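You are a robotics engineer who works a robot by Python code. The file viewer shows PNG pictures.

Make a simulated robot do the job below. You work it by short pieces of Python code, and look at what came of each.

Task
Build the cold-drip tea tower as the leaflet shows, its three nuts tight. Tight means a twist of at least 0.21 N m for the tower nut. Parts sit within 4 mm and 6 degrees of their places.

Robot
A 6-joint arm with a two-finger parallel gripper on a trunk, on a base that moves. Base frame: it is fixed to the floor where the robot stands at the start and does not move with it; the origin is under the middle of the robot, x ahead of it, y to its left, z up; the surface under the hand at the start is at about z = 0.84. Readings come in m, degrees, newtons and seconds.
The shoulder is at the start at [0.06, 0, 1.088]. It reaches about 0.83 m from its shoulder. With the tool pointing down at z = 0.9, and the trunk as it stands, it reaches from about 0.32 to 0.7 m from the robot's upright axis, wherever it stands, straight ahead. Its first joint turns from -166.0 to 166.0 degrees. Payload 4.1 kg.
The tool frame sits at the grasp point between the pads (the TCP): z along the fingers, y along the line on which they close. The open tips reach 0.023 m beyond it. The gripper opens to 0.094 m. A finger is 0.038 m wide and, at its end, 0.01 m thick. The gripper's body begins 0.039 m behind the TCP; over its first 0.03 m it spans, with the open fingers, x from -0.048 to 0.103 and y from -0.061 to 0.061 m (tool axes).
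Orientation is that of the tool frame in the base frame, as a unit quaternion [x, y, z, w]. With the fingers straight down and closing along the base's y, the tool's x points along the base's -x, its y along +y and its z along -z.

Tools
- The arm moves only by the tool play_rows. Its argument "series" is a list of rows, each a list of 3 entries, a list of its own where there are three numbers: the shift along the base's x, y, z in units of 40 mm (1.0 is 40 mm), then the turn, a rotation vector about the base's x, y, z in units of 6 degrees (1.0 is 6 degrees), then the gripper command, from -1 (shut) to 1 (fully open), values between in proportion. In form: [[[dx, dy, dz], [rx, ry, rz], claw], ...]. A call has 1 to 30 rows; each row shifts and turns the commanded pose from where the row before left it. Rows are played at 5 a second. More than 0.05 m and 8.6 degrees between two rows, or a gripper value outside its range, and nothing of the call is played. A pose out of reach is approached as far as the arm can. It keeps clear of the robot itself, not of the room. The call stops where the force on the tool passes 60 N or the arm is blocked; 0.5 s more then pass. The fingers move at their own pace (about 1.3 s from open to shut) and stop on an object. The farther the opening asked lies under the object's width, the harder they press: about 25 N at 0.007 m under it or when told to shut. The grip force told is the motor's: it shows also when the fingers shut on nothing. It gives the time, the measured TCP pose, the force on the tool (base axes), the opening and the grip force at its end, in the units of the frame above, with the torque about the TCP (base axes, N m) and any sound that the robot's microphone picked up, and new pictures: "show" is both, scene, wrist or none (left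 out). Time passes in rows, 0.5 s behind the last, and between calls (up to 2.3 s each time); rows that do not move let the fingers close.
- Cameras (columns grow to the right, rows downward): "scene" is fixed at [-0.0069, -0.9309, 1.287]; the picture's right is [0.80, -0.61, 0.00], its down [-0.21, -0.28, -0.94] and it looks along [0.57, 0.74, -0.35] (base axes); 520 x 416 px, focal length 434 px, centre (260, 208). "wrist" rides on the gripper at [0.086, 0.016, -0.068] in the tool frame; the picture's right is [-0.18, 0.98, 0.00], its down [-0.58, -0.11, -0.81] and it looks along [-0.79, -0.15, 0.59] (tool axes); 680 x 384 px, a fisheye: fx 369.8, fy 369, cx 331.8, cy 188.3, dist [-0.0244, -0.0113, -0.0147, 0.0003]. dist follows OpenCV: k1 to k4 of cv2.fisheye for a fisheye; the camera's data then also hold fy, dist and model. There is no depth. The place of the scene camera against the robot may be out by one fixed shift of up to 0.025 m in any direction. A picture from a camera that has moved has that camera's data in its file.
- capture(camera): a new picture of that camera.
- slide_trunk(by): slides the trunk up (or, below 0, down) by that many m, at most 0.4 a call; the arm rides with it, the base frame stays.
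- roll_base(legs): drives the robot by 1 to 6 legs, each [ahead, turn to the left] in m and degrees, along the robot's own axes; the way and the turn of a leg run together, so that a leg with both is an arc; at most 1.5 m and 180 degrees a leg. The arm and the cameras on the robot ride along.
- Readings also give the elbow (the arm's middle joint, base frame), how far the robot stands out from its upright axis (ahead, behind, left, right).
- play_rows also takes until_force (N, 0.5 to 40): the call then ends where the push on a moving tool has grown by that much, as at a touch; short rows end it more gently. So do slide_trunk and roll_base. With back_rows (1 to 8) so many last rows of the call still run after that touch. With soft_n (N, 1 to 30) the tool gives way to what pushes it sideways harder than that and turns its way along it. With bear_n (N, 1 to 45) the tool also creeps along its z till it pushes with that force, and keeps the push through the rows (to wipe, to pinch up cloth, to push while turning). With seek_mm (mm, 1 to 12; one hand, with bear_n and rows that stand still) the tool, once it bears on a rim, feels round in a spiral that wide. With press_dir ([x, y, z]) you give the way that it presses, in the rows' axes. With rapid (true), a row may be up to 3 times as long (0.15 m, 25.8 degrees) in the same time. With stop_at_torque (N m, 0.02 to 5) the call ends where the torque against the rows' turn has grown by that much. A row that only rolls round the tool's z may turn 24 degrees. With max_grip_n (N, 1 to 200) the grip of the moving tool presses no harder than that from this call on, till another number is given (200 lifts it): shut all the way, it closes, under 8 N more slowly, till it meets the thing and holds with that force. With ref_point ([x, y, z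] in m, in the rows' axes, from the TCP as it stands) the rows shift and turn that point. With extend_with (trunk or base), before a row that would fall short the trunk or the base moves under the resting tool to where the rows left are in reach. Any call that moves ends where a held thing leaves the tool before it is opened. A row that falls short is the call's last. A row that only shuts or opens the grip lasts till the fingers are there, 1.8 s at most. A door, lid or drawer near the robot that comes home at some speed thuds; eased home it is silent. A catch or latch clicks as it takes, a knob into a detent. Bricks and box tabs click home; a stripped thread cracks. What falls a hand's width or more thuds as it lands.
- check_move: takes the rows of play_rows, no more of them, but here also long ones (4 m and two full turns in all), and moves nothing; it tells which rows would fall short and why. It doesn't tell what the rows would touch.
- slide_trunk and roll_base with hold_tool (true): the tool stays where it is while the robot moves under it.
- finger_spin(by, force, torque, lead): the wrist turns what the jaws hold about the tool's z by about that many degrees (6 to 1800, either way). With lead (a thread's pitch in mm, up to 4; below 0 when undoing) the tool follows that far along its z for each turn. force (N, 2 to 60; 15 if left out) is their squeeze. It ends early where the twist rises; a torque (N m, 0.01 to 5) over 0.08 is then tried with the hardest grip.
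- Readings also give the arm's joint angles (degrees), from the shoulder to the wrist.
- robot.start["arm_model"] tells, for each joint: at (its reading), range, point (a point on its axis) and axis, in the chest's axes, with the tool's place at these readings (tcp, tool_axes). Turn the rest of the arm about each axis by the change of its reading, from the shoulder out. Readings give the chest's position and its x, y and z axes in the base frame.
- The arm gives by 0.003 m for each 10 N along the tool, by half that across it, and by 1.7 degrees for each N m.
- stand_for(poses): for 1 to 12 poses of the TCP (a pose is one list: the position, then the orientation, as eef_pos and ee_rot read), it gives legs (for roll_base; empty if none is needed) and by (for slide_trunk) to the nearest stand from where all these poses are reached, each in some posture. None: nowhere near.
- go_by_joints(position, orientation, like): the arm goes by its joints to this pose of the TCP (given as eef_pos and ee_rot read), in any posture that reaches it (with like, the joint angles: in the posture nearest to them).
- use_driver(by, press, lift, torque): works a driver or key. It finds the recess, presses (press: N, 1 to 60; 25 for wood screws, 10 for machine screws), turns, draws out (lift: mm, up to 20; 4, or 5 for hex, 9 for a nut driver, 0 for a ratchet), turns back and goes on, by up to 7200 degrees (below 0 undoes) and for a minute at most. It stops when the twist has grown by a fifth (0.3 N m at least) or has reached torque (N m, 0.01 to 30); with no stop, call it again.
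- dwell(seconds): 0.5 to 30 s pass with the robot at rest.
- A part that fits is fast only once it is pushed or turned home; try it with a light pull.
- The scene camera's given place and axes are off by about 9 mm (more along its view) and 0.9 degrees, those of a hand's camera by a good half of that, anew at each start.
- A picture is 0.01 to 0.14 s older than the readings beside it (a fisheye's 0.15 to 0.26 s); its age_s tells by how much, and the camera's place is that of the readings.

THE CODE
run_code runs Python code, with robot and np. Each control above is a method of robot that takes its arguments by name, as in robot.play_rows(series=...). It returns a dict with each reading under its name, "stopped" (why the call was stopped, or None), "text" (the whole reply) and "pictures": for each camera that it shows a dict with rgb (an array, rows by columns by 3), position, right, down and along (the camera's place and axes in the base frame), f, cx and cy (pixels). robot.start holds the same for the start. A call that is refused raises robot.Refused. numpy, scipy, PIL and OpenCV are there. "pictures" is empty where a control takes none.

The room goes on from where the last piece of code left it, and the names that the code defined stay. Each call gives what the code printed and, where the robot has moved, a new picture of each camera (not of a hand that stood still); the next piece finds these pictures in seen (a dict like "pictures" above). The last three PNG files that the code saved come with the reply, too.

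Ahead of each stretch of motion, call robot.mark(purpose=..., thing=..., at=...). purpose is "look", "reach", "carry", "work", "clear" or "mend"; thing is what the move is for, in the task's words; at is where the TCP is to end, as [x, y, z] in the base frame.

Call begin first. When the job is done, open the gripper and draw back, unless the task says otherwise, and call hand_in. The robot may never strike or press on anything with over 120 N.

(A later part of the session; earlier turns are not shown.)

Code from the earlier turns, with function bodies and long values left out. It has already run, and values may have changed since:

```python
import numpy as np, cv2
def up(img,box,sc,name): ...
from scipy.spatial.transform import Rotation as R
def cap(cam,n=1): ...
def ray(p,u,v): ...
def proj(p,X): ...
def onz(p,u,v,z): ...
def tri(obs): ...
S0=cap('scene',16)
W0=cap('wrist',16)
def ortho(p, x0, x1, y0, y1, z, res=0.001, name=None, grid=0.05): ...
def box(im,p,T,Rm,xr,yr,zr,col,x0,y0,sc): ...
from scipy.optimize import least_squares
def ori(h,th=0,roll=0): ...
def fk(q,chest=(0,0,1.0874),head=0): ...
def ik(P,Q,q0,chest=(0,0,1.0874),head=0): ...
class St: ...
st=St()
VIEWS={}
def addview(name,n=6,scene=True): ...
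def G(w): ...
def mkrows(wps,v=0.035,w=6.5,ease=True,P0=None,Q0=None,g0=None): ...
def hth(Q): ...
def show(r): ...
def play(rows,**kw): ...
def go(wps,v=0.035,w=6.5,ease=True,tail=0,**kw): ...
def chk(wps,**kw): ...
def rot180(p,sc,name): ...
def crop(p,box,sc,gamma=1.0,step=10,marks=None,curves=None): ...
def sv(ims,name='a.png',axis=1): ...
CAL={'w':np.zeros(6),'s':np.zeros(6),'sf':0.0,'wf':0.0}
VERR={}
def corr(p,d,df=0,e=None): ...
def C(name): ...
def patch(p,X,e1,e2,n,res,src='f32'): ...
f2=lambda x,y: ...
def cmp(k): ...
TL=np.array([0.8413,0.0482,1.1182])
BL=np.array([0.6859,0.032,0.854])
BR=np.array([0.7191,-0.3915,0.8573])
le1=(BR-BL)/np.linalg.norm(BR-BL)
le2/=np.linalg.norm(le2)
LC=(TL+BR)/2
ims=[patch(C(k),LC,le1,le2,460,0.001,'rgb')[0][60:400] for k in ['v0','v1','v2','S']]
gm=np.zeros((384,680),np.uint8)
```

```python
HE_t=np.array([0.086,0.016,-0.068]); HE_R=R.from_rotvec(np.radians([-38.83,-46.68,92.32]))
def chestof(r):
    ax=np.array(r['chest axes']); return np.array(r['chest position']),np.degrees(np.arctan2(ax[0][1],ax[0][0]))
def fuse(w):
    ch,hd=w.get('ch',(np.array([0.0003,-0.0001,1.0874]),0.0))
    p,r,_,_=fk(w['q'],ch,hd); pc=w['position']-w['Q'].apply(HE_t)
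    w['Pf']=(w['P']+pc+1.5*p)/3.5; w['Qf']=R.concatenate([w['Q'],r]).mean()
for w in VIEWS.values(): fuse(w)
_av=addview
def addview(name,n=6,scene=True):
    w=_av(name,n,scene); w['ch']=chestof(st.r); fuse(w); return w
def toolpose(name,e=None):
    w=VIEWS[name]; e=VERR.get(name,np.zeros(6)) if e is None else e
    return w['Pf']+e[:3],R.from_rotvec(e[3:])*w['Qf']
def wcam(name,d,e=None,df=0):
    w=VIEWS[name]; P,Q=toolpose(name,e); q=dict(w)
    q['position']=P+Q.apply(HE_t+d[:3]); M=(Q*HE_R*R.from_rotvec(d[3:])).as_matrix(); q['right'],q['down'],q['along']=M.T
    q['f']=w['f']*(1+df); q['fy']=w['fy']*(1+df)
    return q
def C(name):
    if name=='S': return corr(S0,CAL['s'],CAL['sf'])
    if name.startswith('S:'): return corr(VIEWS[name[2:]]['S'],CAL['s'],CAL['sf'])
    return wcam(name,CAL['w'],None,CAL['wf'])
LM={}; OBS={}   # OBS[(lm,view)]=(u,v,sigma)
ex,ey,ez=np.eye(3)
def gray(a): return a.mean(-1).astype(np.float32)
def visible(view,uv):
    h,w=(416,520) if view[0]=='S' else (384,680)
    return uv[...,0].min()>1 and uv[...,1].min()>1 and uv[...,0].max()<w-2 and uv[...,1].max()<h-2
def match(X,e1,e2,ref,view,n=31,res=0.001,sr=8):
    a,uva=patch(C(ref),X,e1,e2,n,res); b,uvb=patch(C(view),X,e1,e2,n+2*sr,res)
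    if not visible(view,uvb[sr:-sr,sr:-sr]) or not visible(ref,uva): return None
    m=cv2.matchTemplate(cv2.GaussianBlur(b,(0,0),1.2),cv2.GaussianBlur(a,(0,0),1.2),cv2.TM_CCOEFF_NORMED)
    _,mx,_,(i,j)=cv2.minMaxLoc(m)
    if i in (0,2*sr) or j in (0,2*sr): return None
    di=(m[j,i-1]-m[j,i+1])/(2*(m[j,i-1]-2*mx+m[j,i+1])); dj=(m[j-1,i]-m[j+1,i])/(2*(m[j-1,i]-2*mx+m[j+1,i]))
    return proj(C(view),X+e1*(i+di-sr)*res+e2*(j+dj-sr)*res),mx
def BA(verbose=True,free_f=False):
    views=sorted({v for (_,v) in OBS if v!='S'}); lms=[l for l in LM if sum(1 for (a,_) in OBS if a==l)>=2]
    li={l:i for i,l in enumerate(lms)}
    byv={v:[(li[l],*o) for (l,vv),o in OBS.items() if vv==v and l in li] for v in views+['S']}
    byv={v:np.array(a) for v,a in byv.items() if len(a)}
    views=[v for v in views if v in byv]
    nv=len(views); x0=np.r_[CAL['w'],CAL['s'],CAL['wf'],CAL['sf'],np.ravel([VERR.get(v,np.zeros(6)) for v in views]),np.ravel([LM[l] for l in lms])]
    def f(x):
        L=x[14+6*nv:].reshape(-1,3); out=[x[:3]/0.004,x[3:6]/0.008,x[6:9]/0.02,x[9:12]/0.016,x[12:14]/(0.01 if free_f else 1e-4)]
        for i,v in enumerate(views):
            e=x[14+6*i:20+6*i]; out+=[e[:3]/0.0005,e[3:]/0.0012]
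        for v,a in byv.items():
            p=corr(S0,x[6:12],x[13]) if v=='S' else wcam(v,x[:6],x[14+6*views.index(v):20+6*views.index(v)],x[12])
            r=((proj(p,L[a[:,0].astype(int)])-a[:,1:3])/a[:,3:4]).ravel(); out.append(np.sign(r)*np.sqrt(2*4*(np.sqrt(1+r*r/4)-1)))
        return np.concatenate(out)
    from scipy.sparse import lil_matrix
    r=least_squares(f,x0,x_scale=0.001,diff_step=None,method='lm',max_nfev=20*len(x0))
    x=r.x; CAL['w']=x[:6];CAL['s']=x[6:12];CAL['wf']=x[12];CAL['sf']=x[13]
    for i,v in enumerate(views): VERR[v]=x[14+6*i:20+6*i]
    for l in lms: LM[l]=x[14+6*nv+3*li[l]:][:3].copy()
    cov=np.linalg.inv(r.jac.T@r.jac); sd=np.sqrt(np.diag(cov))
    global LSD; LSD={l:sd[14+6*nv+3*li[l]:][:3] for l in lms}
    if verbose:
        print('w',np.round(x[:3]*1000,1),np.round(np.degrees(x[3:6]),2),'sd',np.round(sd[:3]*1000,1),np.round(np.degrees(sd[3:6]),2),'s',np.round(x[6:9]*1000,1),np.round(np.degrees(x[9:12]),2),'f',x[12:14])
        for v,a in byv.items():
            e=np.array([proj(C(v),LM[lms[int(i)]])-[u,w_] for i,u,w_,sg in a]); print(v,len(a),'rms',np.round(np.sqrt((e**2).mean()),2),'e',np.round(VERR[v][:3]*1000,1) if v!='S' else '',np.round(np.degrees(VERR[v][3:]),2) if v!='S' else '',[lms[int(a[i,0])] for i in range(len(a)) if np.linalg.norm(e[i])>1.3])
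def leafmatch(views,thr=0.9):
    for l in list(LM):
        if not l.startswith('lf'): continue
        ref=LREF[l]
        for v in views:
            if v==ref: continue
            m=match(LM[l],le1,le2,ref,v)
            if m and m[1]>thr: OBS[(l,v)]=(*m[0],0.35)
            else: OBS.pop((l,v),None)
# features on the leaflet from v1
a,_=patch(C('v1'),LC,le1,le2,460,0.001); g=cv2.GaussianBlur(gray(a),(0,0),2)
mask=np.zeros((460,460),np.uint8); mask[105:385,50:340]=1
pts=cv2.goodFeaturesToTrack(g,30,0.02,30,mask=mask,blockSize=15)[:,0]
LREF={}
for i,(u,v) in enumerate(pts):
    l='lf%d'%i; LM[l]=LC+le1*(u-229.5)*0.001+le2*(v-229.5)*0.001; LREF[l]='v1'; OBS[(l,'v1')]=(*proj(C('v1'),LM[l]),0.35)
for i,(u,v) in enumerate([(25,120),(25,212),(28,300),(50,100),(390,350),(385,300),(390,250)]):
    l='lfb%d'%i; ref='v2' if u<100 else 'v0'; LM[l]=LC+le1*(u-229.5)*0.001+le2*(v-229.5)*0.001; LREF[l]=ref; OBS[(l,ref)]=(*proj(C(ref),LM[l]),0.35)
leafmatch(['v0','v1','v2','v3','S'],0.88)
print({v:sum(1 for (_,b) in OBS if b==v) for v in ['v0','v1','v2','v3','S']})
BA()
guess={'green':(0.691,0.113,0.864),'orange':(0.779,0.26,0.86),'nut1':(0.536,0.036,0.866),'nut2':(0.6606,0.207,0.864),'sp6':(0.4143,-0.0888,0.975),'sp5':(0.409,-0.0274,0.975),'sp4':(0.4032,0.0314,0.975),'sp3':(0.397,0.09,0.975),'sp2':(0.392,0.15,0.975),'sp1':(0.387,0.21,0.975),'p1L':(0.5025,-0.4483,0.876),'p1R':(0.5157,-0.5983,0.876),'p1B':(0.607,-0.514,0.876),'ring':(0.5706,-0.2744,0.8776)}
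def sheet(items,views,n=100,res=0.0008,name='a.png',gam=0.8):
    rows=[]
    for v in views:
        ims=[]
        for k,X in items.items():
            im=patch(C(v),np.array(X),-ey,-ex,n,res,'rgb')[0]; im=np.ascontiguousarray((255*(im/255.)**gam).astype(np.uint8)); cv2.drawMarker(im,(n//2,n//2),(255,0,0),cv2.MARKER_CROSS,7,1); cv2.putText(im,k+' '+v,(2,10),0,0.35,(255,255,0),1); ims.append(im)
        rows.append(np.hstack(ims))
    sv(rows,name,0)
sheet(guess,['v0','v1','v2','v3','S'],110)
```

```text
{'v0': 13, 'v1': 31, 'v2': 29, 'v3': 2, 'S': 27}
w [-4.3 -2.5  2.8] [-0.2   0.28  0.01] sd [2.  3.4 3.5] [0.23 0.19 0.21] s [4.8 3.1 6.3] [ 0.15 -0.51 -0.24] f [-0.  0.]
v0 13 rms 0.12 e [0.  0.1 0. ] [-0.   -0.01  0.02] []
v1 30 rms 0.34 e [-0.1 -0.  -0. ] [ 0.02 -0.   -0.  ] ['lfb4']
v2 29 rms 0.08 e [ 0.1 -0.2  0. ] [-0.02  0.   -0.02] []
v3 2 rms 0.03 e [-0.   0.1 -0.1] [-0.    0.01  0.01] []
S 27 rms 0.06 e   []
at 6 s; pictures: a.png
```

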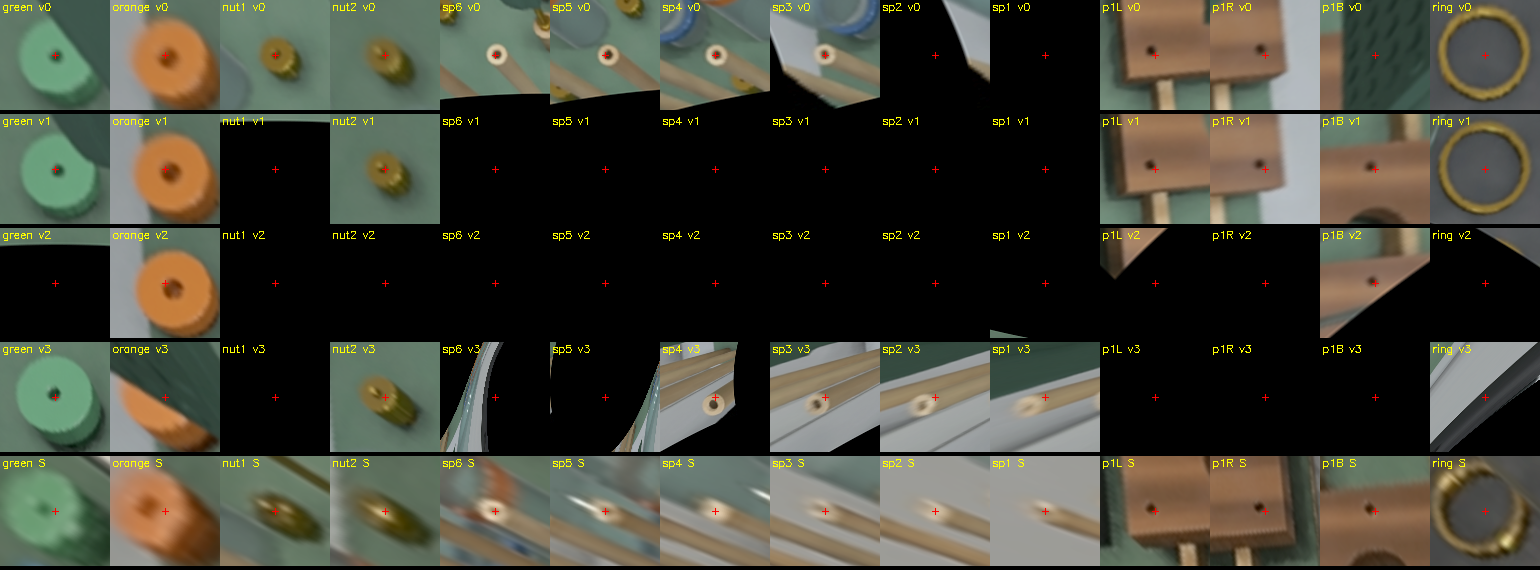

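```python
from scipy.ndimage import map_coordinates, label as cclabel, gaussian_filter, gaussian_filter1d
def blob(X,view,rad=0.004,sr=0.008,res=0.0002,sign=1):
    n=int(2*(sr+2.2*rad)/res)|1; a,uv=patch(C(view),np.array(X,float),ex,ey,n,res); g=sign*gray(a)
    dog=gaussian_filter(g,rad*0.6/res)-gaussian_filter(g,rad*1.2/res)
    yy,xx=np.mgrid[:n,:n]; c=(n-1)/2; dog[np.hypot(xx-c,yy-c)*res>sr]=1e9
    j,i=np.unravel_index(dog.argmin(),dog.shape); i=float(i);j=float(j)
    for it in range(3):
        rr=np.hypot(xx-i,yy-j)*res; bg=np.median(g[(rr>rad*1.35)&(rr<rad*1.8)]); fg=np.percentile(g[rr<rad],35)
        wgt=np.clip((bg-g)/(bg-fg)-0.25,0,0.5)*(rr<rad*1.55); i=(wgt*xx).sum()/wgt.sum(); j=(wgt*yy).sum()/wgt.sum()
    Y=np.array(X)+ex*(i-c)*res+ey*(j-c)*res
    return Y,2*np.sqrt(wgt.sum()*2/np.pi)*res
def circ(X,view,r0,dr=0.004,ang=None,chan=None,sign=0,nit=3,fixr=False,ret=False):
    """fit a level circle of about radius r0 round X to colour edges"""
    p=C(view); X=np.array(X,float); r=r0
    an=np.radians(np.arange(0,360,4) if ang is None else np.concatenate([np.arange(a,b,3) for a,b in ang])); D=np.stack([np.cos(an),np.sin(an),0*an],1)
    for it in range(nit):
        t=np.linspace(-dr,dr,61); P=X+D[:,None]*(r+t)[None,:,None]; uv=proj(p,P).astype(np.float32)
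        I=cv2.remap(p['f32'],uv[...,0],uv[...,1],cv2.INTER_CUBIC); ok=np.array([visible(view,u) for u in uv])
        dI=gaussian_filter1d(I,2.5,axis=1,order=1,mode='nearest')
        e=np.linalg.norm(dI,axis=2) if chan is None else (np.abs(dI@np.array(chan,float)) if sign==0 else sign*(dI@np.array(chan,float)))
        k=e[:,2:-2].argmax(1)+2; ii=np.arange(len(k)); a,b,c=e[ii,k-1],e[ii,k],e[ii,k+1]; kk=k+np.clip((a-c)/(2*(a-2*b+c)-1e-9),-.5,.5)
        ok&=(k>2)&(k<58)&(b>0.25*np.median(b[ok]))
        Pe=(X+D*(r-dr+kk[:,None]/30*dr))[ok]
        f=lambda x:(np.hypot(Pe[:,0]-x[0],Pe[:,1]-x[1])-(r0 if fixr else x[2]))*1000
        sol=least_squares(f,[X[0],X[1],r],loss='cauchy',f_scale=0.3,x_scale=0.001); X[:2]=sol.x[:2]; r=r0 if fixr else sol.x[2]; dr=max(dr*0.65,0.0012)
    if ret: return X,r,Pe
    return X,r,float(np.round(np.median(np.abs(sol.fun)),2)),int(ok.sum())
def addobs(l,view,Y,sg=0.3):
    OBS[(l,view)]=(*proj(C(view),Y),sg)
    if l not in LM: LM[l]=np.array(Y)
for k in ['lfb4']: 
    LM.pop(k); [OBS.pop(o) for o in list(OBS) if o[0]==k]
todo={'green':['v0','v1','v3','S'],'orange':['v0','v1','v2','S'],'sp6':['v0'],'sp5':['v0'],'sp4':['v0','v3'],'sp3':['v0','v3'],'sp2':['v3'],'p1L':['v0','v1','S'],'p1R':['v0','v1','S'],'p1B':['v1','v2','S']}
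for l,vs in todo.items():
    for v in vs:
        Y,d=blob(guess[l],v,0.0055 if l in('orange',) else 0.0042,0.013); addobs(l,v,Y,0.5 if v=='S' else 0.35); print(l,v,Y,round(d*1000,1))
for l,uv in {'sp6':(183.0,193.0),'sp5':(168.9,186.8),'sp4':(156.2,181.4),'sp3':(144.2,176.3)}.items(): OBS[(l,'S')]=(*uv,0.5)
for v in ['v0','v1','S']:
    a=circ(guess['ring'],v,0.0365,0.004,chan=(1,0,-1),sign=-1); b=circ(guess['ring'],v,0.030,0.004,chan=(1,0,-1),sign=1); print(v,a,b); addobs('ring',v,(a[0]+b[0])/2,0.4)
BA()
for l in LM:
    if not l.startswith('lf'): print(l,LM[l],np.round(LSD.get(l,np.zeros(3))*1000,1))
```

```text
green v0 [0.6897 0.1118 0.864 ] 9.1
green v1 [0.6894 0.1103 0.864 ] 9.2
green v3 [0.6932 0.1135 0.864 ] 9.5
green S [0.6923 0.1216 0.864 ] 9.4
orange v0 [0.776  0.2571 0.86  ] 13.0
orange v1 [0.7759 0.2553 0.86  ] 13.7
orange v2 [0.7743 0.2537 0.86  ] 14.1
orange S [0.7823 0.2734 0.86  ] 13.1
sp6 v0 [ 0.4147 -0.0904  0.975 ] 7.2
sp5 v0 [ 0.4091 -0.0302  0.975 ] 7.4
sp4 v0 [0.4034 0.0299 0.975 ] 7.2
sp4 v3 [0.397  0.0325 0.975 ] 7.2
sp3 v0 [0.3974 0.0902 0.975 ] 7.2
sp3 v3 [0.3909 0.0965 0.975 ] 7.4
sp2 v3 [0.3848 0.1607 0.975 ] 8.1
p1L v0 [ 0.5061 -0.4452  0.876 ] 7.9
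p1L v1 [ 0.5059 -0.4444  0.876 ] 7.9
p1L S [ 0.5047 -0.4452  0.876 ] 7.9
p1R v0 [ 0.5201 -0.5948  0.876 ] 8.3
p1R v1 [ 0.5196 -0.5939  0.876 ] 8.2
p1R S [ 0.5187 -0.5937  0.876 ] 7.6
p1B v1 [ 0.6094 -0.5103  0.876 ] 8.2
p1B v2 [ 0.6087 -0.5118  0.876 ] 7.8
p1B S [ 0.6091 -0.5097  0.876 ] 7.9
v0 (array([ 0.5727, -0.2735,  0.8776]), np.float64(0.0366218507864489), 0.41, 90) (array([ 0.572 , -0.2739,  0.8776]), np.float64(0.029915767684169182), 0.33, 90)
v1 (array([ 0.572 , -0.2741,  0.8776]), np.float64(0.036348828569239024), 0.35, 90) (array([ 0.5715, -0.2741,  0.8776]), np.float64(0.030153953006832376), 0.37, 90)
S (array([ 0.5724, -0.2705,  0.8776]), np.float64(0.03792890656651723), 0.65, 90) (array([ 0.5713, -0.2703,  0.8776]), np.float64(0.027580355417230053), 0.67, 90)
w [-4.6 -2.8  2.8] [-0.15  0.34  0.12] sd [1.4 1.2 3.3] [0.16 0.17 0.14] s [ 7.  -0.2  4.9] [ 0.01 -0.6   0.09] f [ 0. -0.]
v0 21 rms 0.05 e [ 0.   0.1 -0.2] [ 0.02 -0.01 -0.  ] []
v1 35 rms 0.05 e [-0.3 -0.   0.2] [-0.02  0.   -0.  ] []
v2 30 rms 0.05 e [ 0.2 -0.1  0.1] [-0.01 -0.01  0.02] []
v3 5 rms 0.02 e [-0.   0.1 -0. ] [ 0.    0.02 -0.  ] []
S 36 rms 0.07 e   []
green [0.6831 0.1065 0.8707] [2.5 2.4 4.6]
orange [0.7656 0.2468 0.869 ] [3.3 3.2 4.8]
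sp6 [ 0.4129 -0.092   0.9785] [1.5 1.5 4.2]
sp5 [ 0.4072 -0.033   0.9792] [1.5 2.  4.3]
sp4 [0.4019 0.0266 0.9788] [0.9 1.1 3.7]
sp3 [0.3962 0.0862 0.9788] [0.9 1.3 3.6]
sp2 [0.3848 0.1607 0.975 ] [0. 0. 0.]
p1L [ 0.506  -0.4444  0.8754] [1.9 1.7 4.6]
p1R [ 0.5196 -0.5936  0.8754] [2.2 2.1 4.8]
p1B [ 0.6093 -0.51    0.8756] [2.1 2.  4.8]
ring [ 0.5703 -0.2729  0.8795] [1.5 1.3 4.5]
at 6 s; pictures: none, as the robot has not moved
```

```python
def fingers(view,w=None,zt=0.023,th=0.01):
    P,Q=toolpose(view); w=VIEWS[view]['gw'] if w is None else w; out=[]
    t=np.linspace(0,1,12)[:,None]
    for sg in (1,-1):
        y=sg*w/2; y2=sg*(w/2+th)
        segs=[((.019,y,-.03),(.019,y,zt)),((-.019,y,-.03),(-.019,y,zt)),((.019,y,zt),(-.019,y,zt)),((.019,y,zt),(.019,y2,zt)),((.019,y2,zt),(.019,y2,0.005)),((.019,y2,zt),(-.019,y2,zt)),((-.019,y2,zt),(-.019,y2,0.005))]
        for a,b in segs: out.append(P+Q.apply(np.array(a)+(np.array(b)-np.array(a))*t))
    return out
sv([crop(C('v3'),(110,95,250,240),6,0.55,curves=fingers('v3')),crop(C('v3'),(440,55,580,200),6,0.55,curves=fingers('v3'))],'a.png')
sv([crop(C('S:v0'),(145,85,220,150),9,0.55,curves=fingers('v0')),crop(C('S:v3'),(155,125,230,190),9,0.55,curves=fingers('v3'))],'b.png')
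def ring(X,r,n=60): a=np.linspace(0,2*np.pi,n,endpoint=False); return np.array(X)+r*np.stack([np.cos(a),np.sin(a),0*a],1)
X,e=tri([(C('v0'),616.5,81),(C('S'),187.3,189.5),(C('v3'),338,37)]); print(X,e)
cur=[ring(X,0.027),ring(X+[0,0,0.018],0.026),ring(X-[0,0,0.062],0.026)]
sv([crop(C('v3'),(265,0,415,115),6,0.8,curves=cur),crop(C('v0'),(570,25,650,115),8,0.8,curves=cur)],'c.png')
```

```text
[0.5152 0.0899 0.9188] [array([-0.3, -0.1]), array([-0. ,  0.1]), array([0.5, 1.3])]
at 6 s; pictures: a.png, b.png, c.png
```

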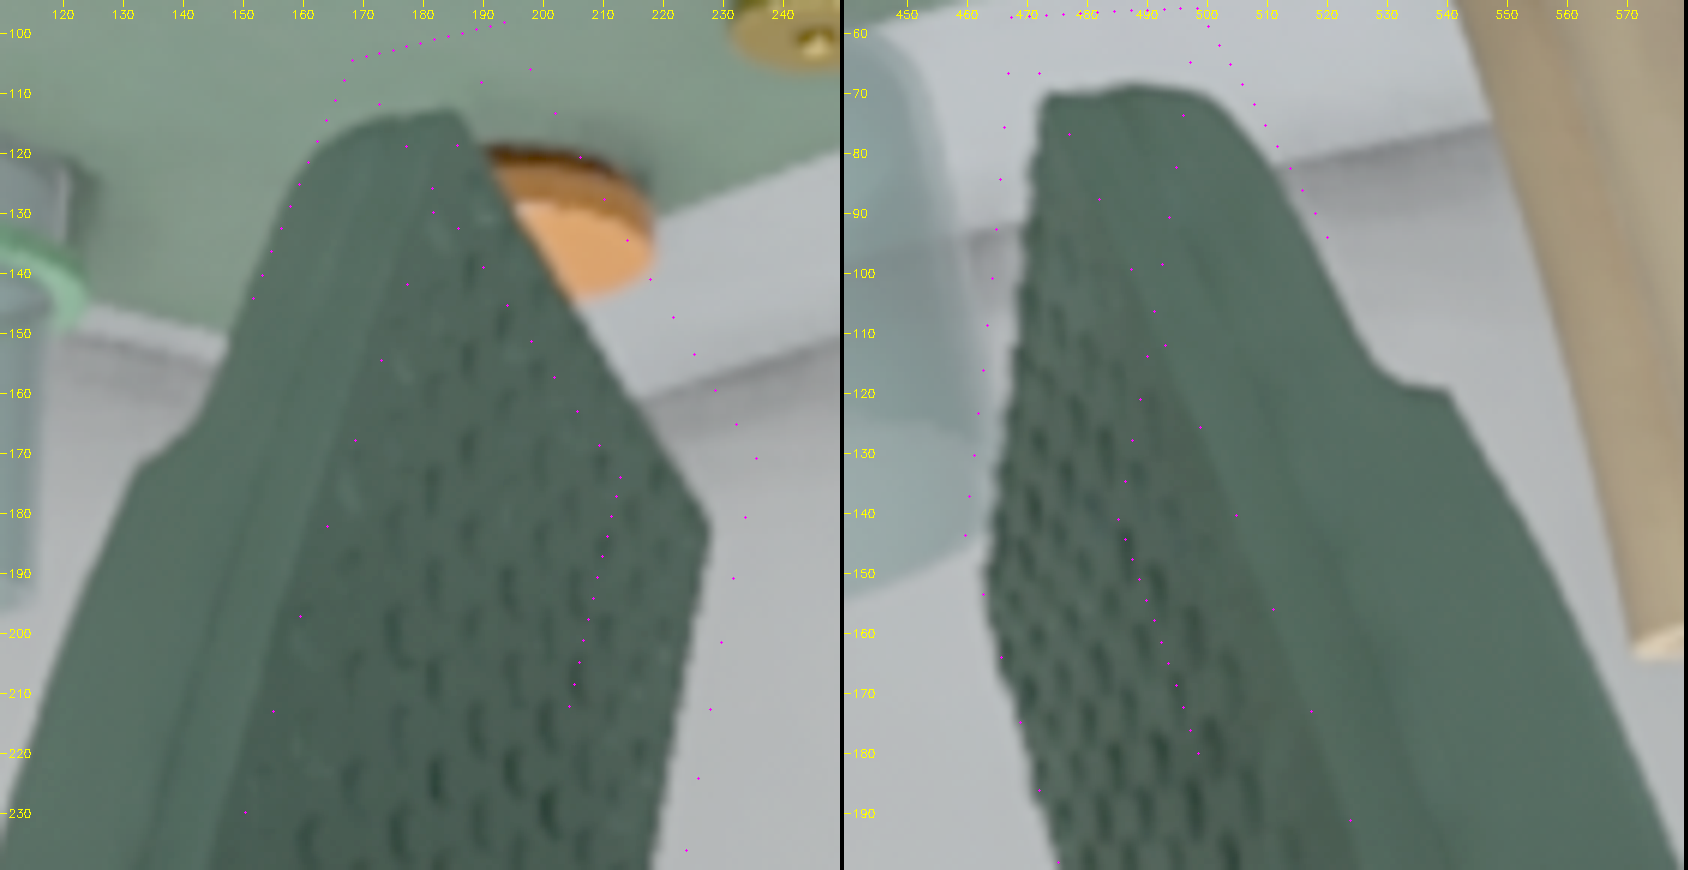

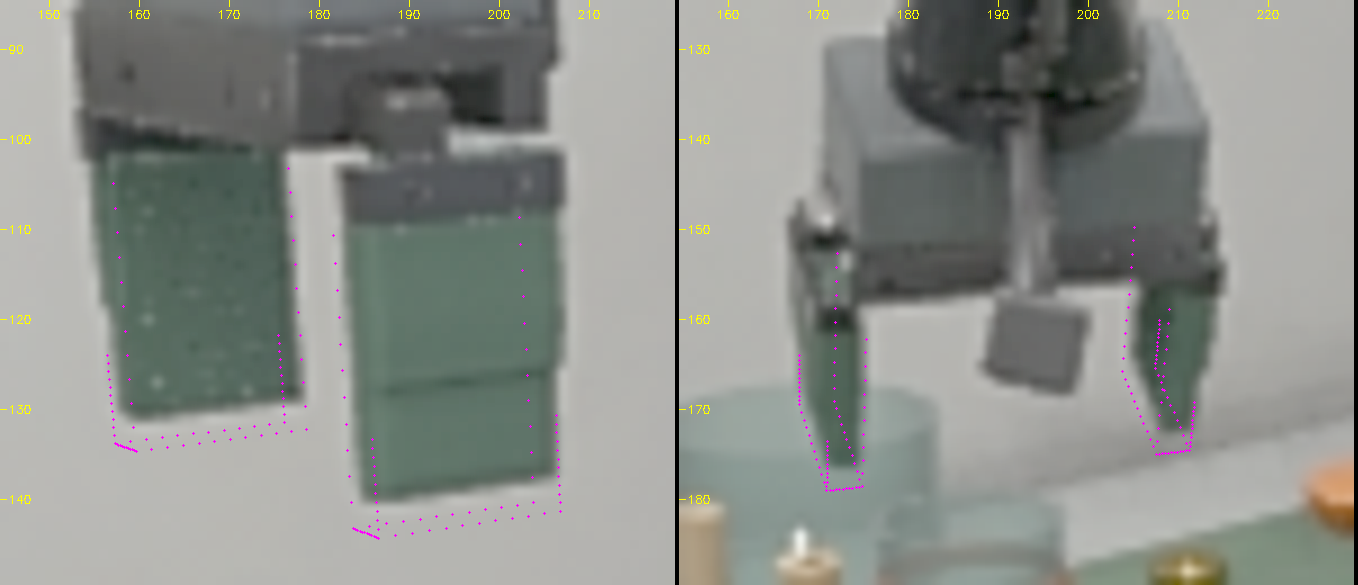

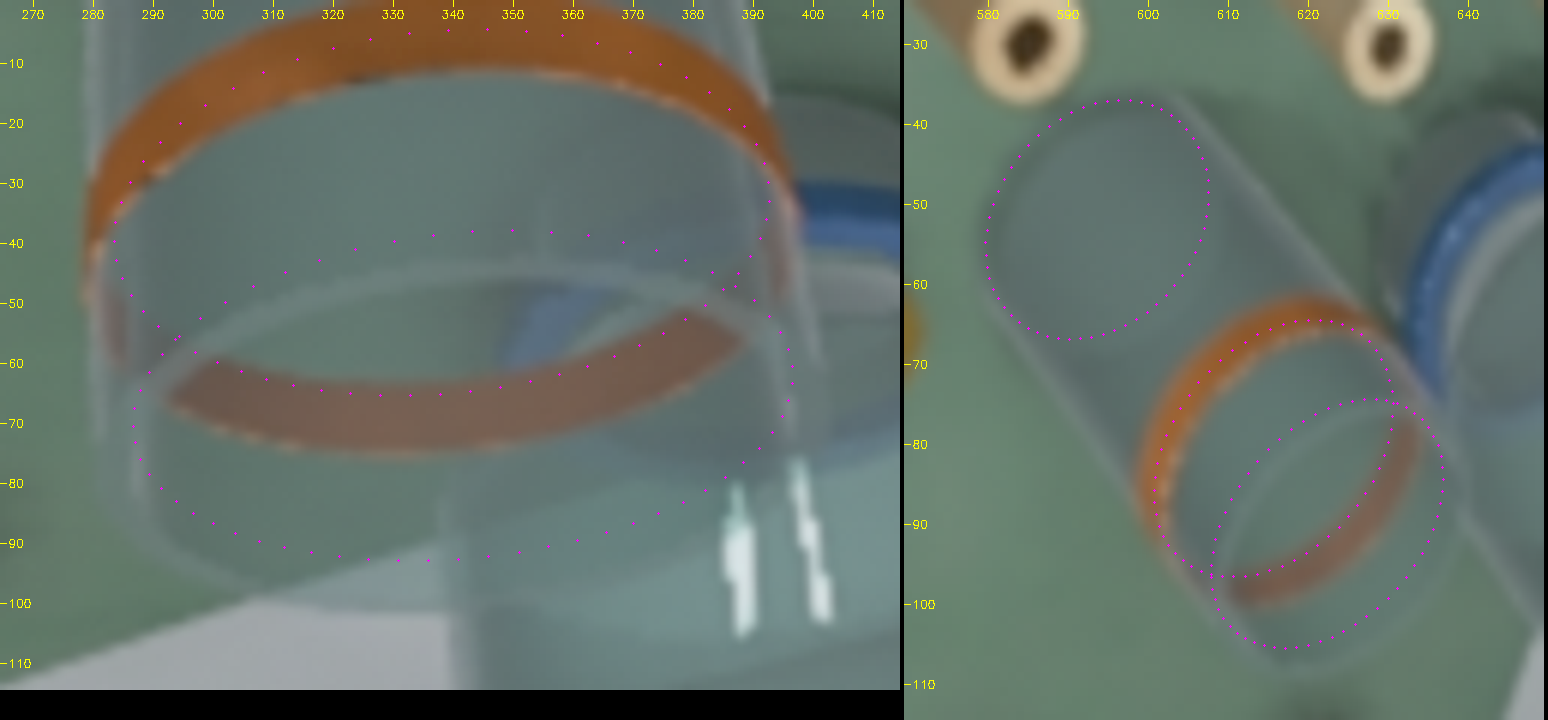

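```python
sv([crop(C('v2'),(140,100,235,200),8,0.55),crop(C('v2'),(455,55,540,165),8,0.55)],'a.png')
```

```text
at 6 s; pictures: a.png
```

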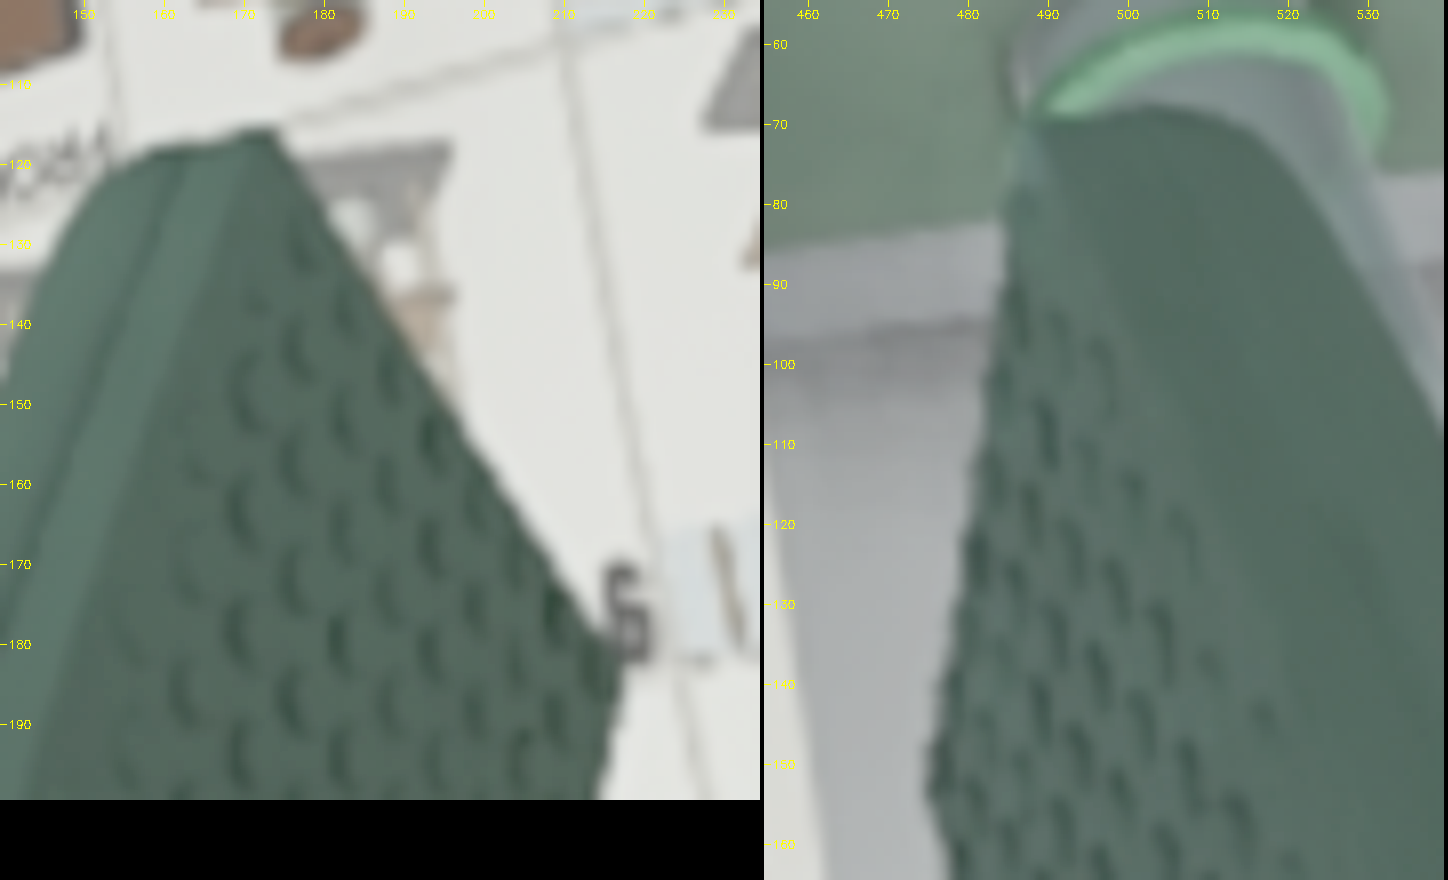

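```python
FOBS=[('v3',1,-1,186,112.3),('v3',-1,-1,228.2,182),('v3',1,1,473,69.7),('v3',-1,1,462.3,155),('v2',1,-1,173.8,115.2),('v2',-1,-1,218,183.5),('v2',1,1,486.3,69.7),('v2',-1,1,474.5,154)]
FSOBS=[('v0',-1,1,178.2,129.2)]
CAL['fing']=np.array([0.0175,0.0005,0.0225])
EXTRA=[]
def BA(verbose=True,free_f=False,only=None):
    views=sorted({v for (_,v) in OBS if v!='S'}); lms=[l for l in LM if sum(1 for (a,_) in OBS if a==l)>=2]
    li={l:i for i,l in enumerate(lms)}
    byv={v:[(li[l],*o) for (l,vv),o in OBS.items() if vv==v and l in li] for v in views+['S']}
    byv={v:np.array(a) for v,a in byv.items() if len(a)}
    views=[v for v in views if v in byv]
    nv=len(views); K=17; x0=np.r_[CAL['w'],CAL['s'],CAL['wf'],CAL['sf'],CAL['fing'],np.ravel([VERR.get(v,np.zeros(6)) for v in views]),np.ravel([LM[l] for l in lms])]
    def f(x):
        L=x[K+6*nv:].reshape(-1,3); out=[x[:3]/0.004,x[3:6]/0.008,x[6:9]/0.02,x[9:12]/0.016,x[12:14]/(0.01 if free_f else 1e-4),(x[14:17]-[0.0175,0.0005,0.0225])/[0.0015,0.001,0.001]]
        for i,v in enumerate(views):
            e=x[K+6*i:K+6+6*i]; out+=[e[:3]/0.0005,e[3:]/0.0012]
        for v,a in byv.items():
            p=corr(S0,x[6:12],x[13]) if v=='S' else wcam(v,x[:6],x[K+6*views.index(v):K+6+6*views.index(v)],x[12])
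            r=((proj(p,L[a[:,0].astype(int)])-a[:,1:3])/a[:,3:4]).ravel(); out.append(np.sign(r)*np.sqrt(2*4*(np.sqrt(1+r*r/4)-1)))
        pc=dict(W0); pc['position']=HE_t+x[:3]; pc['right'],pc['down'],pc['along']=(HE_R*R.from_rotvec(x[3:6])).as_matrix().T
        X=np.array([[sx*x[14],sy*(VIEWS[v]['gw']/2+x[15]),x[16]] for v,sx,sy,u,w_ in FOBS]); out.append(((proj(pc,X)-np.array([o[3:] for o in FOBS]))/0.8).ravel())
        for fn in EXTRA: out.append(np.ravel(fn(lambda l:L[li[l]])))
        return np.concatenate(out)
    r=least_squares(f,x0,x_scale=0.001,method='lm',max_nfev=20*len(x0))
    x=r.x; CAL['w']=x[:6];CAL['s']=x[6:12];CAL['wf']=x[12];CAL['sf']=x[13];CAL['fing']=x[14:17]
    for i,v in enumerate(views): VERR[v]=x[K+6*i:K+6+6*i]
    for l in lms: LM[l]=x[K+6*nv+3*li[l]:][:3].copy()
    cov=np.linalg.inv(r.jac.T@r.jac); sd=np.sqrt(np.diag(cov))
    global LSD; LSD={l:sd[K+6*nv+3*li[l]:][:3] for l in lms}
    if verbose:
        print('w',np.round(x[:3]*1000,1),np.round(np.degrees(x[3:6]),2),'sd',np.round(sd[:3]*1000,1),np.round(np.degrees(sd[3:6]),2),'s',np.round(x[6:9]*1000,1),np.round(np.degrees(x[9:12]),2),'fing',x[14:17],'cost',round(r.cost,1))
        for v,a in byv.items():
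            e=np.array([proj(C(v),LM[lms[int(i)]])-[u,w_] for i,u,w_,sg in a]); print(v,len(a),'rms',np.round(np.sqrt((e**2).mean()),2),'e',np.round(VERR[v][:3]*1000,1) if v!='S' else '',np.round(np.degrees(VERR[v][3:]),2) if v!='S' else '',[lms[int(a[i,0])] for i in range(len(a)) if np.linalg.norm(e[i])>1.3])
def plm():
    for l in LM:
        if not l.startswith('lf'): print(l,LM[l],np.round(LSD.get(l,np.zeros(3))*1000,1))
for k,o in OBS.items():
    if k[0].startswith('lf'): OBS[k]=(o[0],o[1],0.2)
EXTRA.append(lambda L:[(L('p1L')[2]-L('p1R')[2])/0.0003,(L('p1L')[2]-L('p1B')[2])/0.0003,(L('sp6')[2]-L('sp3')[2])/0.0004,(L('sp4')[2]-L('sp3')[2])/0.0004])
BA(); plm()
def fitcirc3(obs,X0,r0):
    # obs: list of (view,u,v) points on one level circle
    def f(x): return [ (np.hypot(*(onz(C(v),u,w,x[2])[:2]-x[:2]))-x[3])*1000 for v,u,w in obs]
    r=least_squares(f,np.r_[X0,r0],x_scale=0.001); return r.x,np.round(r.fun,1)
print(fitcirc3([('v3',345,10.8),('v3',300,22),('v3',385,22.5),('v3',330,75.5),('v3',300,70.5),('v3',370,68),('v3',281,43),('v0',602,85),('v0',622,66),('v0',612,100.5),('v0',634,80),('v0',626,96)],[0.515,0.09,0.92],0.028))
print(fitcirc3([('v3',345,43),('v3',300,55),('v3',385,48),('v3',345,101.5),('v3',310,99),('v3',285,75),('v0',608,97),('v0',620,108.5),('v0',630,74),('v0',640,86)],[0.515,0.09,0.935],0.028))
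```

```text
w [-3.7 -1.7  6.6] [-0.14  0.35  0.08] sd [0.6 0.4 0.8] [0.12 0.13 0.08] s [7.2 3.4 5.4] [ 0.   -0.66  0.06] fing [0.0187 0.0013 0.022 ] cost 13.5
v0 21 rms 0.06 e [ 0.2  0.  -0.2] [ 0.01 -0.03 -0.01] []
v1 35 rms 0.05 e [-0.3  0.   0.2] [-0.02 -0.   -0.01] []
v2 30 rms 0.05 e [-0.  -0.1  0.1] [-0.    0.02  0.02] []
v3 5 rms 0.02 e [ 0.   0.1 -0.1] [ 0.    0.03 -0.01] []
S 36 rms 0.07 e   []
green [0.6826 0.1077 0.8665] [2.2 1.8 2. ]
orange [0.765  0.248  0.8649] [2.9 2.7 2.4]
sp6 [ 0.412  -0.0912  0.9747] [0.7 0.6 1.1]
sp5 [ 0.4065 -0.0319  0.975 ] [1.3 1.7 2.1]
sp4 [0.401  0.0276 0.9748] [0.6 0.7 1. ]
sp3 [0.3953 0.0872 0.9748] [0.6 1.  1. ]
sp2 [0.3848 0.1607 0.975 ] [0. 0. 0.]
p1L [ 0.5058 -0.4438  0.8712] [1.3 1.  1.8]
p1R [ 0.5196 -0.5933  0.8712] [1.5 1.5 1.8]
p1B [ 0.6094 -0.5096  0.8713] [1.6 1.3 1.8]
ring [ 0.5702 -0.272   0.8752] [1.3 0.7 1.6]
(array([0.5169, 0.0952, 0.9174, 0.0297]), array([ 0.5, -0.1, -0.2, -0.4, -0.7, -0.2, -0.9,  0.8, -0.3, -0.4, -0.4,  2.2]))
(array([0.513 , 0.0905, 0.9375, 0.0285]), array([-0.3,  0.5, -0.6,  0.2, -0.1, -0.5,  0.4,  0.1,  0.5, -0.1]))
at 6 s; pictures: none, as the robot has not moved
```

```python
go([((0.515,0.093,0.915),None)],v=0.025)
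def grip(w,n=None,**kw):
    if n is not None: kw['max_grip_n']=n
    return play([[[0,0,0],[0,0,0],G(w)]],**kw)
grip(0.0,15); addview('g_carafe')
rot180(VIEWS['g_carafe'],2,'a.png')
```

```text
t 8.1 stop None P [0.5154, 0.0915, 0.9149] err mm [ 0.4 -1.5 -0.1] hth [75.22 24.85  0.1 ] F [0.3, -0.6, -0.2] M [0.01, 0.03, 0.02] w 0.0851 gf 0.0 q [-2.6, 34.5, 0.0, 109.1, 42.8, 36.5, -107.4] chest [0.0004, -0.0, 1.0874]
   > joints allow a turn about the tool's z of: [280.0, -60.0]
t 9.8 stop None P [0.5156, 0.0912, 0.9148] err mm [ 0.6 -1.8 -0.2] hth [75.01 25.06  0.  ] F [0.6, 0.1, -0.2] M [-0.03, 0.03, -0.05] w 0.0568 gf 14.6 q [-2.6, 34.5, 0.0, 109.1, 42.9, 36.4, -107.5] chest [0.0005, -0.0, 1.0874]
   > mean force: [0.29, 0.14, 0.31]
   > joints allow a turn about the tool's z of: [280.0, -60.0]
at 10 s; pictures: scene, wrist, a.png
```

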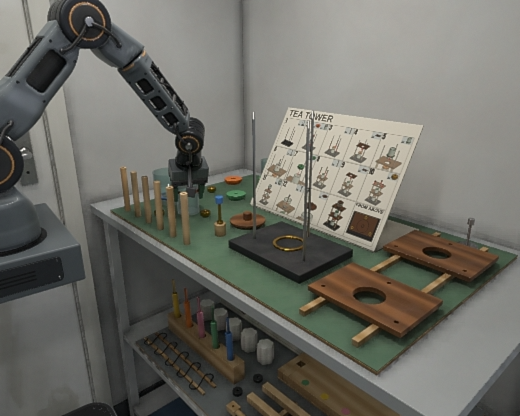

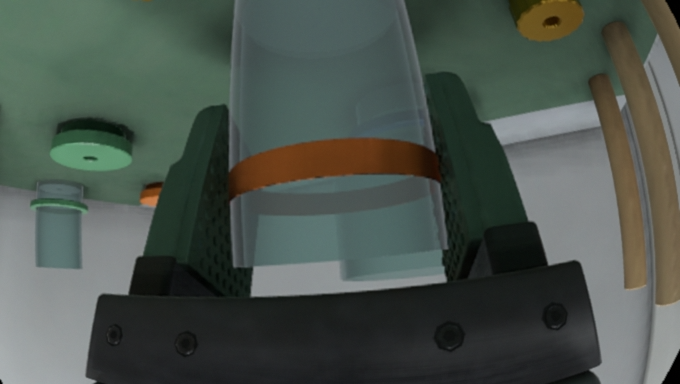

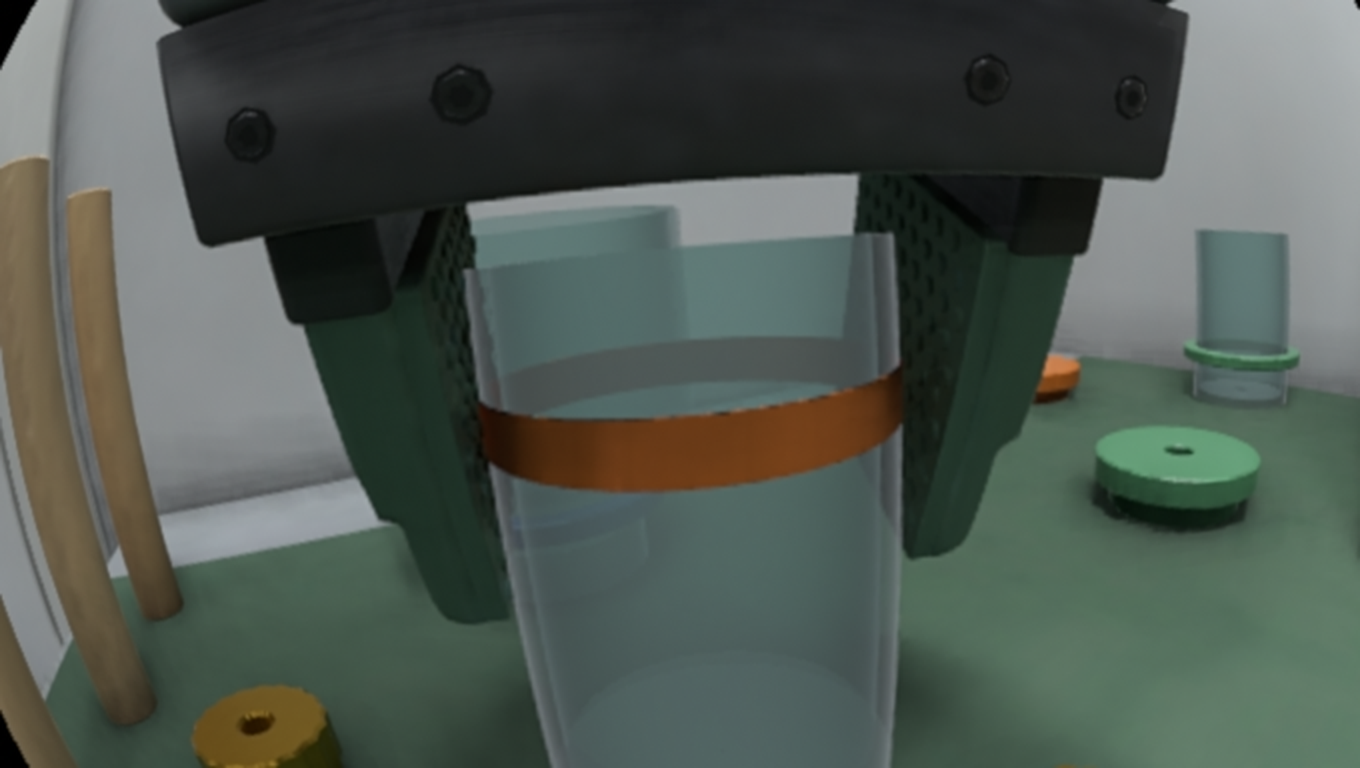

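```python
v='g_carafe'; p=C(v); print(p['position'],toolpose(v)[0])
def edgepts(view,us,v0,v1,chan,sign):
    I=VIEWS[view]['f32']@np.array(chan,float); out=[]
    for u in us:
        g=sign*gaussian_filter1d(I[v0:v1,u-1:u+2].mean(1),1.0,order=1); k=g[1:-1].argmax()+1
        out.append((view,u,v0+k+(g[k-1]-g[k+1])/(2*(g[k-1]-2*g[k]+g[k+1]))))
    return out
top=edgepts(v,range(236,440,10),160,205,(1,0,-1),-1); bot=edgepts(v,range(236,440,10),125,185,(1,0,-1),1)
t3=edgepts('v3',range(290,390,10),3,40,(1,0,-1),-1)+edgepts('v3',range(300,380,10),60,85,(1,0,-1),-1)
print(fitcirc3(t3+top,[0.515,0.09,0.92],0.029))
def fitc(obs,X0,r):
    def f(x):
        c=ring(x,r,1440); return [np.linalg.norm(proj(C(v),c)-[u,w],axis=1).min() for v,u,w in obs]
    s_=least_squares(f,X0,x_scale=0.001,diff_step=2e-4); return s_.x,np.round(s_.fun,1)
for r_ in (0.0285,0.029,0.0295): print(r_,fitc(top,[0.515,0.093,0.92],r_)[0],fitc(bot,[0.515,0.093,0.912],r_)[0])
# silhouette of the rim
for u,w in [(232.5,267),(446.5,249)]: print(ray(p,u,w)[1])
o,d1=ray(p,232.5,267);_,d2=ray(p,446.5,249); a=np.arccos(d1@d2)/2; m=(d1+d2)/np.linalg.norm(d1+d2); print([o+m*r_/np.sin(a) for r_ in (0.028,0.0285)])
```

```text
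[ 0.475  -0.0013  0.9355] [0.5148 0.0922 0.9148]
(array([0.5157, 0.0949, 0.9177, 0.0297]), array([ 0.3,  0.2,  0.2,  0. ,  0.2,  0. , -0.1, -0.5, -0.5, -0.5,  0.9,  0.4, -0.1,  0.3, -0.4, -0.3, -0.6, -0.4, -0.1,  0.2, -0.5, -0.1, -0.3,
       -0.3, -0.4, -0.4,  0.1, -0.3, -0.5, -0.2,  0.2,  0.3,  0.4,  0.5,  0.5,  0.2,  0.1,  0.7,  0.7]))
0.0285 [0.5132 0.0902 0.9187] [0.5135 0.0902 0.9111]
0.029 [0.5137 0.0916 0.9184] [0.5143 0.0919 0.9105]
0.0295 [0.5143 0.0931 0.9182] [0.5149 0.0937 0.91  ]
[ 0.6372  0.7707 -0.0031]
[ 0.1117  0.9937 -0.0034]
[array([0.5133, 0.089 , 0.9352]), array([0.514 , 0.0906, 0.9352])]
at 10 s; pictures: none, as the robot has not moved
```

```python
MAT=0.845; BTOP=0.870
def cylpts(c,r,z0,z1,dz=0.005):
    zs=np.linspace(z0,z1,max(2,int((z1-z0)/dz)+1))
    if r<=0.0035: return np.array([[c[0],c[1],z,r] for z in zs])
    n=max(8,int(2*np.pi*r/0.005)); P=np.concatenate([ring([c[0],c[1],z],r,n) for z in zs]+[ring([c[0],c[1],z1],q,n) for q in np.arange(0,r,0.008)]); return np.c_[P,np.zeros(len(P))]
def quadpts(o,a,b,d=0.008):
    o,a,b=map(np.array,(o,a,b)); P=np.array([o+a*i+b*j for i in np.linspace(0,1,int(np.linalg.norm(a)/d)+2) for j in np.linspace(0,1,int(np.linalg.norm(b)/d)+2)]); return np.c_[P,np.zeros(len(P))]
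YAW=5.3; fw=np.array([np.cos(np.radians(YAW)),np.sin(np.radians(YAW)),0]); lf=np.array([-fw[1],fw[0],0])
RC=np.array([0.5702,-0.272,0])
ROD={'L':RC-0.035*fw+0.075*lf,'R':RC-0.035*fw-0.075*lf,'B':RC+0.062*fw}
SP={6-i:np.array([0.412,-0.0912,0])+i*0.0598*lf for i in range(6)}
OB={}
for k,c in ROD.items(): OB['rod'+k]=cylpts(c,0.003,BTOP,1.158,0.003)
for k,c in SP.items(): OB['sp%d'%k]=cylpts(c,0.009,MAT,0.975)
OB['bowl']=cylpts((0.505,0.186),0.044,0.89,0.95); OB['valve']=cylpts((0.507,-0.083),0.012,MAT,0.94); OB['wlid']=cylpts((0.60,-0.065),0.045,MAT,0.875)
OB['leaflet']=quadpts(BL-[0.003,0,0.004],BR-BL,TL-BL); OB['gcup']=cylpts((0.85,0.15),0.032,MAT,0.935)
OB['base']=quadpts(RC+[0,0,BTOP]-0.085*fw-0.11*lf,0.17*fw,0.22*lf)
def sdbox(p,lo,hi):
    lo=np.array(lo);hi=np.array(hi); q=np.abs(p-(lo+hi)/2)-(hi-lo)/2; return np.linalg.norm(np.maximum(q,0),axis=1)+np.minimum(q.max(1),0)
def sdcap(p,a,b,r):
    a=np.array(a);b=np.array(b); t=np.clip((p-a)@(b-a)/max((b-a)@(b-a),1e-12),0,1); return np.linalg.norm(p-a-t[:,None]*(b-a),axis=1)-r
def sdcyl(p,c,ax,r,h):
    d=p-c; a=d@ax; q=np.stack([np.linalg.norm(d-a[:,None]*ax,axis=1)-r,np.abs(a)-h],1); return np.linalg.norm(np.maximum(q,0),axis=1)+np.minimum(q.max(1),0)
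CAMR=HE_R.as_matrix(); CAMC=np.array([0.101,0.019,-0.079])
def parts(pw,P,Q,w,pts,axs,held=None):
    p=Q.inv().apply(pw-P); d={}
    d['fing']=np.minimum(sdbox(p,(-.019,w/2,-.039),(.019,w/2+.0155,.023)),sdbox(p,(-.019,-w/2-.0155,-.039),(.019,-w/2,.023)))
    d['body']=np.minimum(sdbox(p,(-.031,-.043,-.10),(.031,.043,-.039)),sdbox(p,(-.048,-.03,-.10),(0,.03,-.039)))
    d['rail']=sdbox(p,(-.02,-w/2-.015,-.052),(.02,w/2+.015,-.039))
    d['flange']=sdcyl(p,np.array([0,0,-.1225]),ez,0.04,0.0225)
    d['cam']=sdbox((p-CAMC)@CAMR,(-.016,-.016,-.016),(.016,.016,.016)); d['brk']=sdcap(p,(.03,.006,-.105),CAMC,0.006)
    if pts is not None:
        d['wrist']=sdcyl(pw,pts[5],axs[5]/np.linalg.norm(axs[5]),0.048,0.045); d['fore']=sdcap(pw,pts[5],pts[4],0.042)
    if held is not None: d['held']=sdcyl(p,held[0],held[1],held[2],held[3])
    return d
def clear(wps,held=None,skip=(),w=None,q0=None,P0=None,Q0=None,ch=None,top=6,sub=2,**kw):
    rows,PP,QQ,gg=mkrows(wps,P0=P0,Q0=Q0,**kw); q=np.array(st.r['joint angles'] if q0 is None else q0); ch=chestof(st.r) if ch is None else ch
    names=[k for k in OB if k not in skip]; A=np.concatenate([OB[k] for k in names]); idx=np.concatenate([[i]*len(OB[k]) for i,k in enumerate(names)])
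    best={}; qs=[]; worst=0
    for i in range(len(PP)):
        q,e=ik(PP[i],QQ[i],q,*ch); qs.append(q); worst=max(worst,e); _,_,pts,axs=fk(q,*ch)
        for part,d in parts(A[:,:3],PP[i],QQ[i],(gg[i]+1)*0.047 if w is None else w,pts,axs,held).items():
            d=d-A[:,3]
            for j,k in enumerate(names):
                m=d[idx==j].min()
                if m<best.get((part,k),(9,))[0]: best[(part,k)]=(m,i)
    qs=np.array(qs); print(len(rows),'rows; ik err',worst,'q end',qs[-1],'max dq',np.abs(np.diff(qs,axis=0)).max(0),'min',qs.min(0),'max',qs.max(0))
    print('  ',[(a,b,round(m*1000),i) for (a,b),(m,i) in sorted(best.items(),key=lambda t:t[1][0])[:top]])
    return qs[-1]
def heldcyl(Q,off,r,h): return (Q.inv().apply(off),Q.inv().apply(ez),r,h)
hc=heldcyl(st.Q,[0,0,-0.025],0.03,0.045)
wp=[((0.512,0.08,1.0),None),((0.495,0.0,1.05),ori(62,25)),((0.465,-0.14,1.045),ori(25,25)),((0.45,-0.25,1.0),ori(0,25)),((0.485,-0.278,0.975),ori(0,25))]
clear(wp,hc,w=0.057)
q=clear(wp+[((0.569,-0.272,0.96),None),((0.569,-0.272,0.939),None)],hc,w=0.075,skip=['base'])
```

```text
18 rows; ik err 0 q end [ 38.5  28.4   0.  105.9  32.2  29.6 -64.5] max dq [4.5 4.9 0.  5.2 3.5 4.  4.1] min [  -2.7   10.3    0.   105.9   31.3   29.4 -107.2] max [ 39.1  34.4   0.  118.2  42.7  49.4 -64.5]
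   [('fing', 'bowl', 16, 0), ('held', 'bowl', 20, 0), ('held', 'sp6', 22, 10), ('cam', 'sp5', 25, 1), ('body', 'bowl', 26, 0), ('fing', 'rodL', 28, 12)]
21 rows; ik err 0 q end [ 32.1  41.9   0.   89.5  26.9  29.7 -53.4] max dq [4.5 6.5 0.  7.8 3.6 4.  6.4] min [  -2.7   10.3    0.    89.4   25.4   29.4 -107.2] max [ 39.3  41.9   0.  118.2  42.7  49.5 -51.9]
   [('wrist', 'rodL', 14, 21), ('rail', 'rodL', 16, 20), ('fing', 'rodL', 16, 19), ('fing', 'bowl', 17, 0), ('fing', 'rodR', 18, 18), ('held', 'bowl', 20, 0)]
at 10 s; pictures: none, as the robot has not moved
```

```python
wp=[((0.513,0.085,0.99),None),((0.50,0.0,1.05),ori(62,25)),((0.47,-0.14,1.045),ori(28,25)),((0.455,-0.25,1.0),ori(7,25)),((0.485,-0.281,0.975),ori(7,25))]
clear(wp+[((0.569,-0.272,0.96),None),((0.569,-0.272,0.939),None)],hc,w=0.075,skip=['base'])
robot.mark(purpose='carry',thing='carafe with orange band',at=[0.569,-0.272,0.939])
go(wp,tail=2); addview('v4'); rot180(VIEWS['v4'],2,'a.png')
```

```text
20 rows; ik err 0 q end [ 32.9  42.8   0.   88.   29.7  33.1 -62.7] max dq [4.4 6.4 0.  7.7 3.5 3.9 5.9] min [  -2.7   11.5    0.    87.9   28.2   33.1 -107.2] max [ 39.9  42.8   0.  116.6  42.7  49.6 -61.3]
   [('fing', 'bowl', 17, 0), ('fing', 'rodL', 17, 12), ('fing', 'rodR', 18, 17), ('rail', 'rodR', 18, 18), ('held', 'bowl', 20, 0), ('wrist', 'rodL', 20, 20)]
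t 13.7 stop None P [0.4851, -0.2835, 0.9756] err mm [ 0.1 -2.5  0.6] hth [ 7.15 24.87 -0.05] F [-0.3, 0.3, -1.1] M [0.03, 0.0, 0.0] w 0.0568 gf 14.7 q [39.6, 29.8, 0.0, 103.6, 33.4, 33.5, -72.8] chest [0.0004, -0.0001, 1.0874]
   > mean force: [0.27, -0.34, -1.47]
   > joints allow a turn about the tool's z of: [240.0, -100.0]
at 14 s; pictures: scene, wrist, a.png
```

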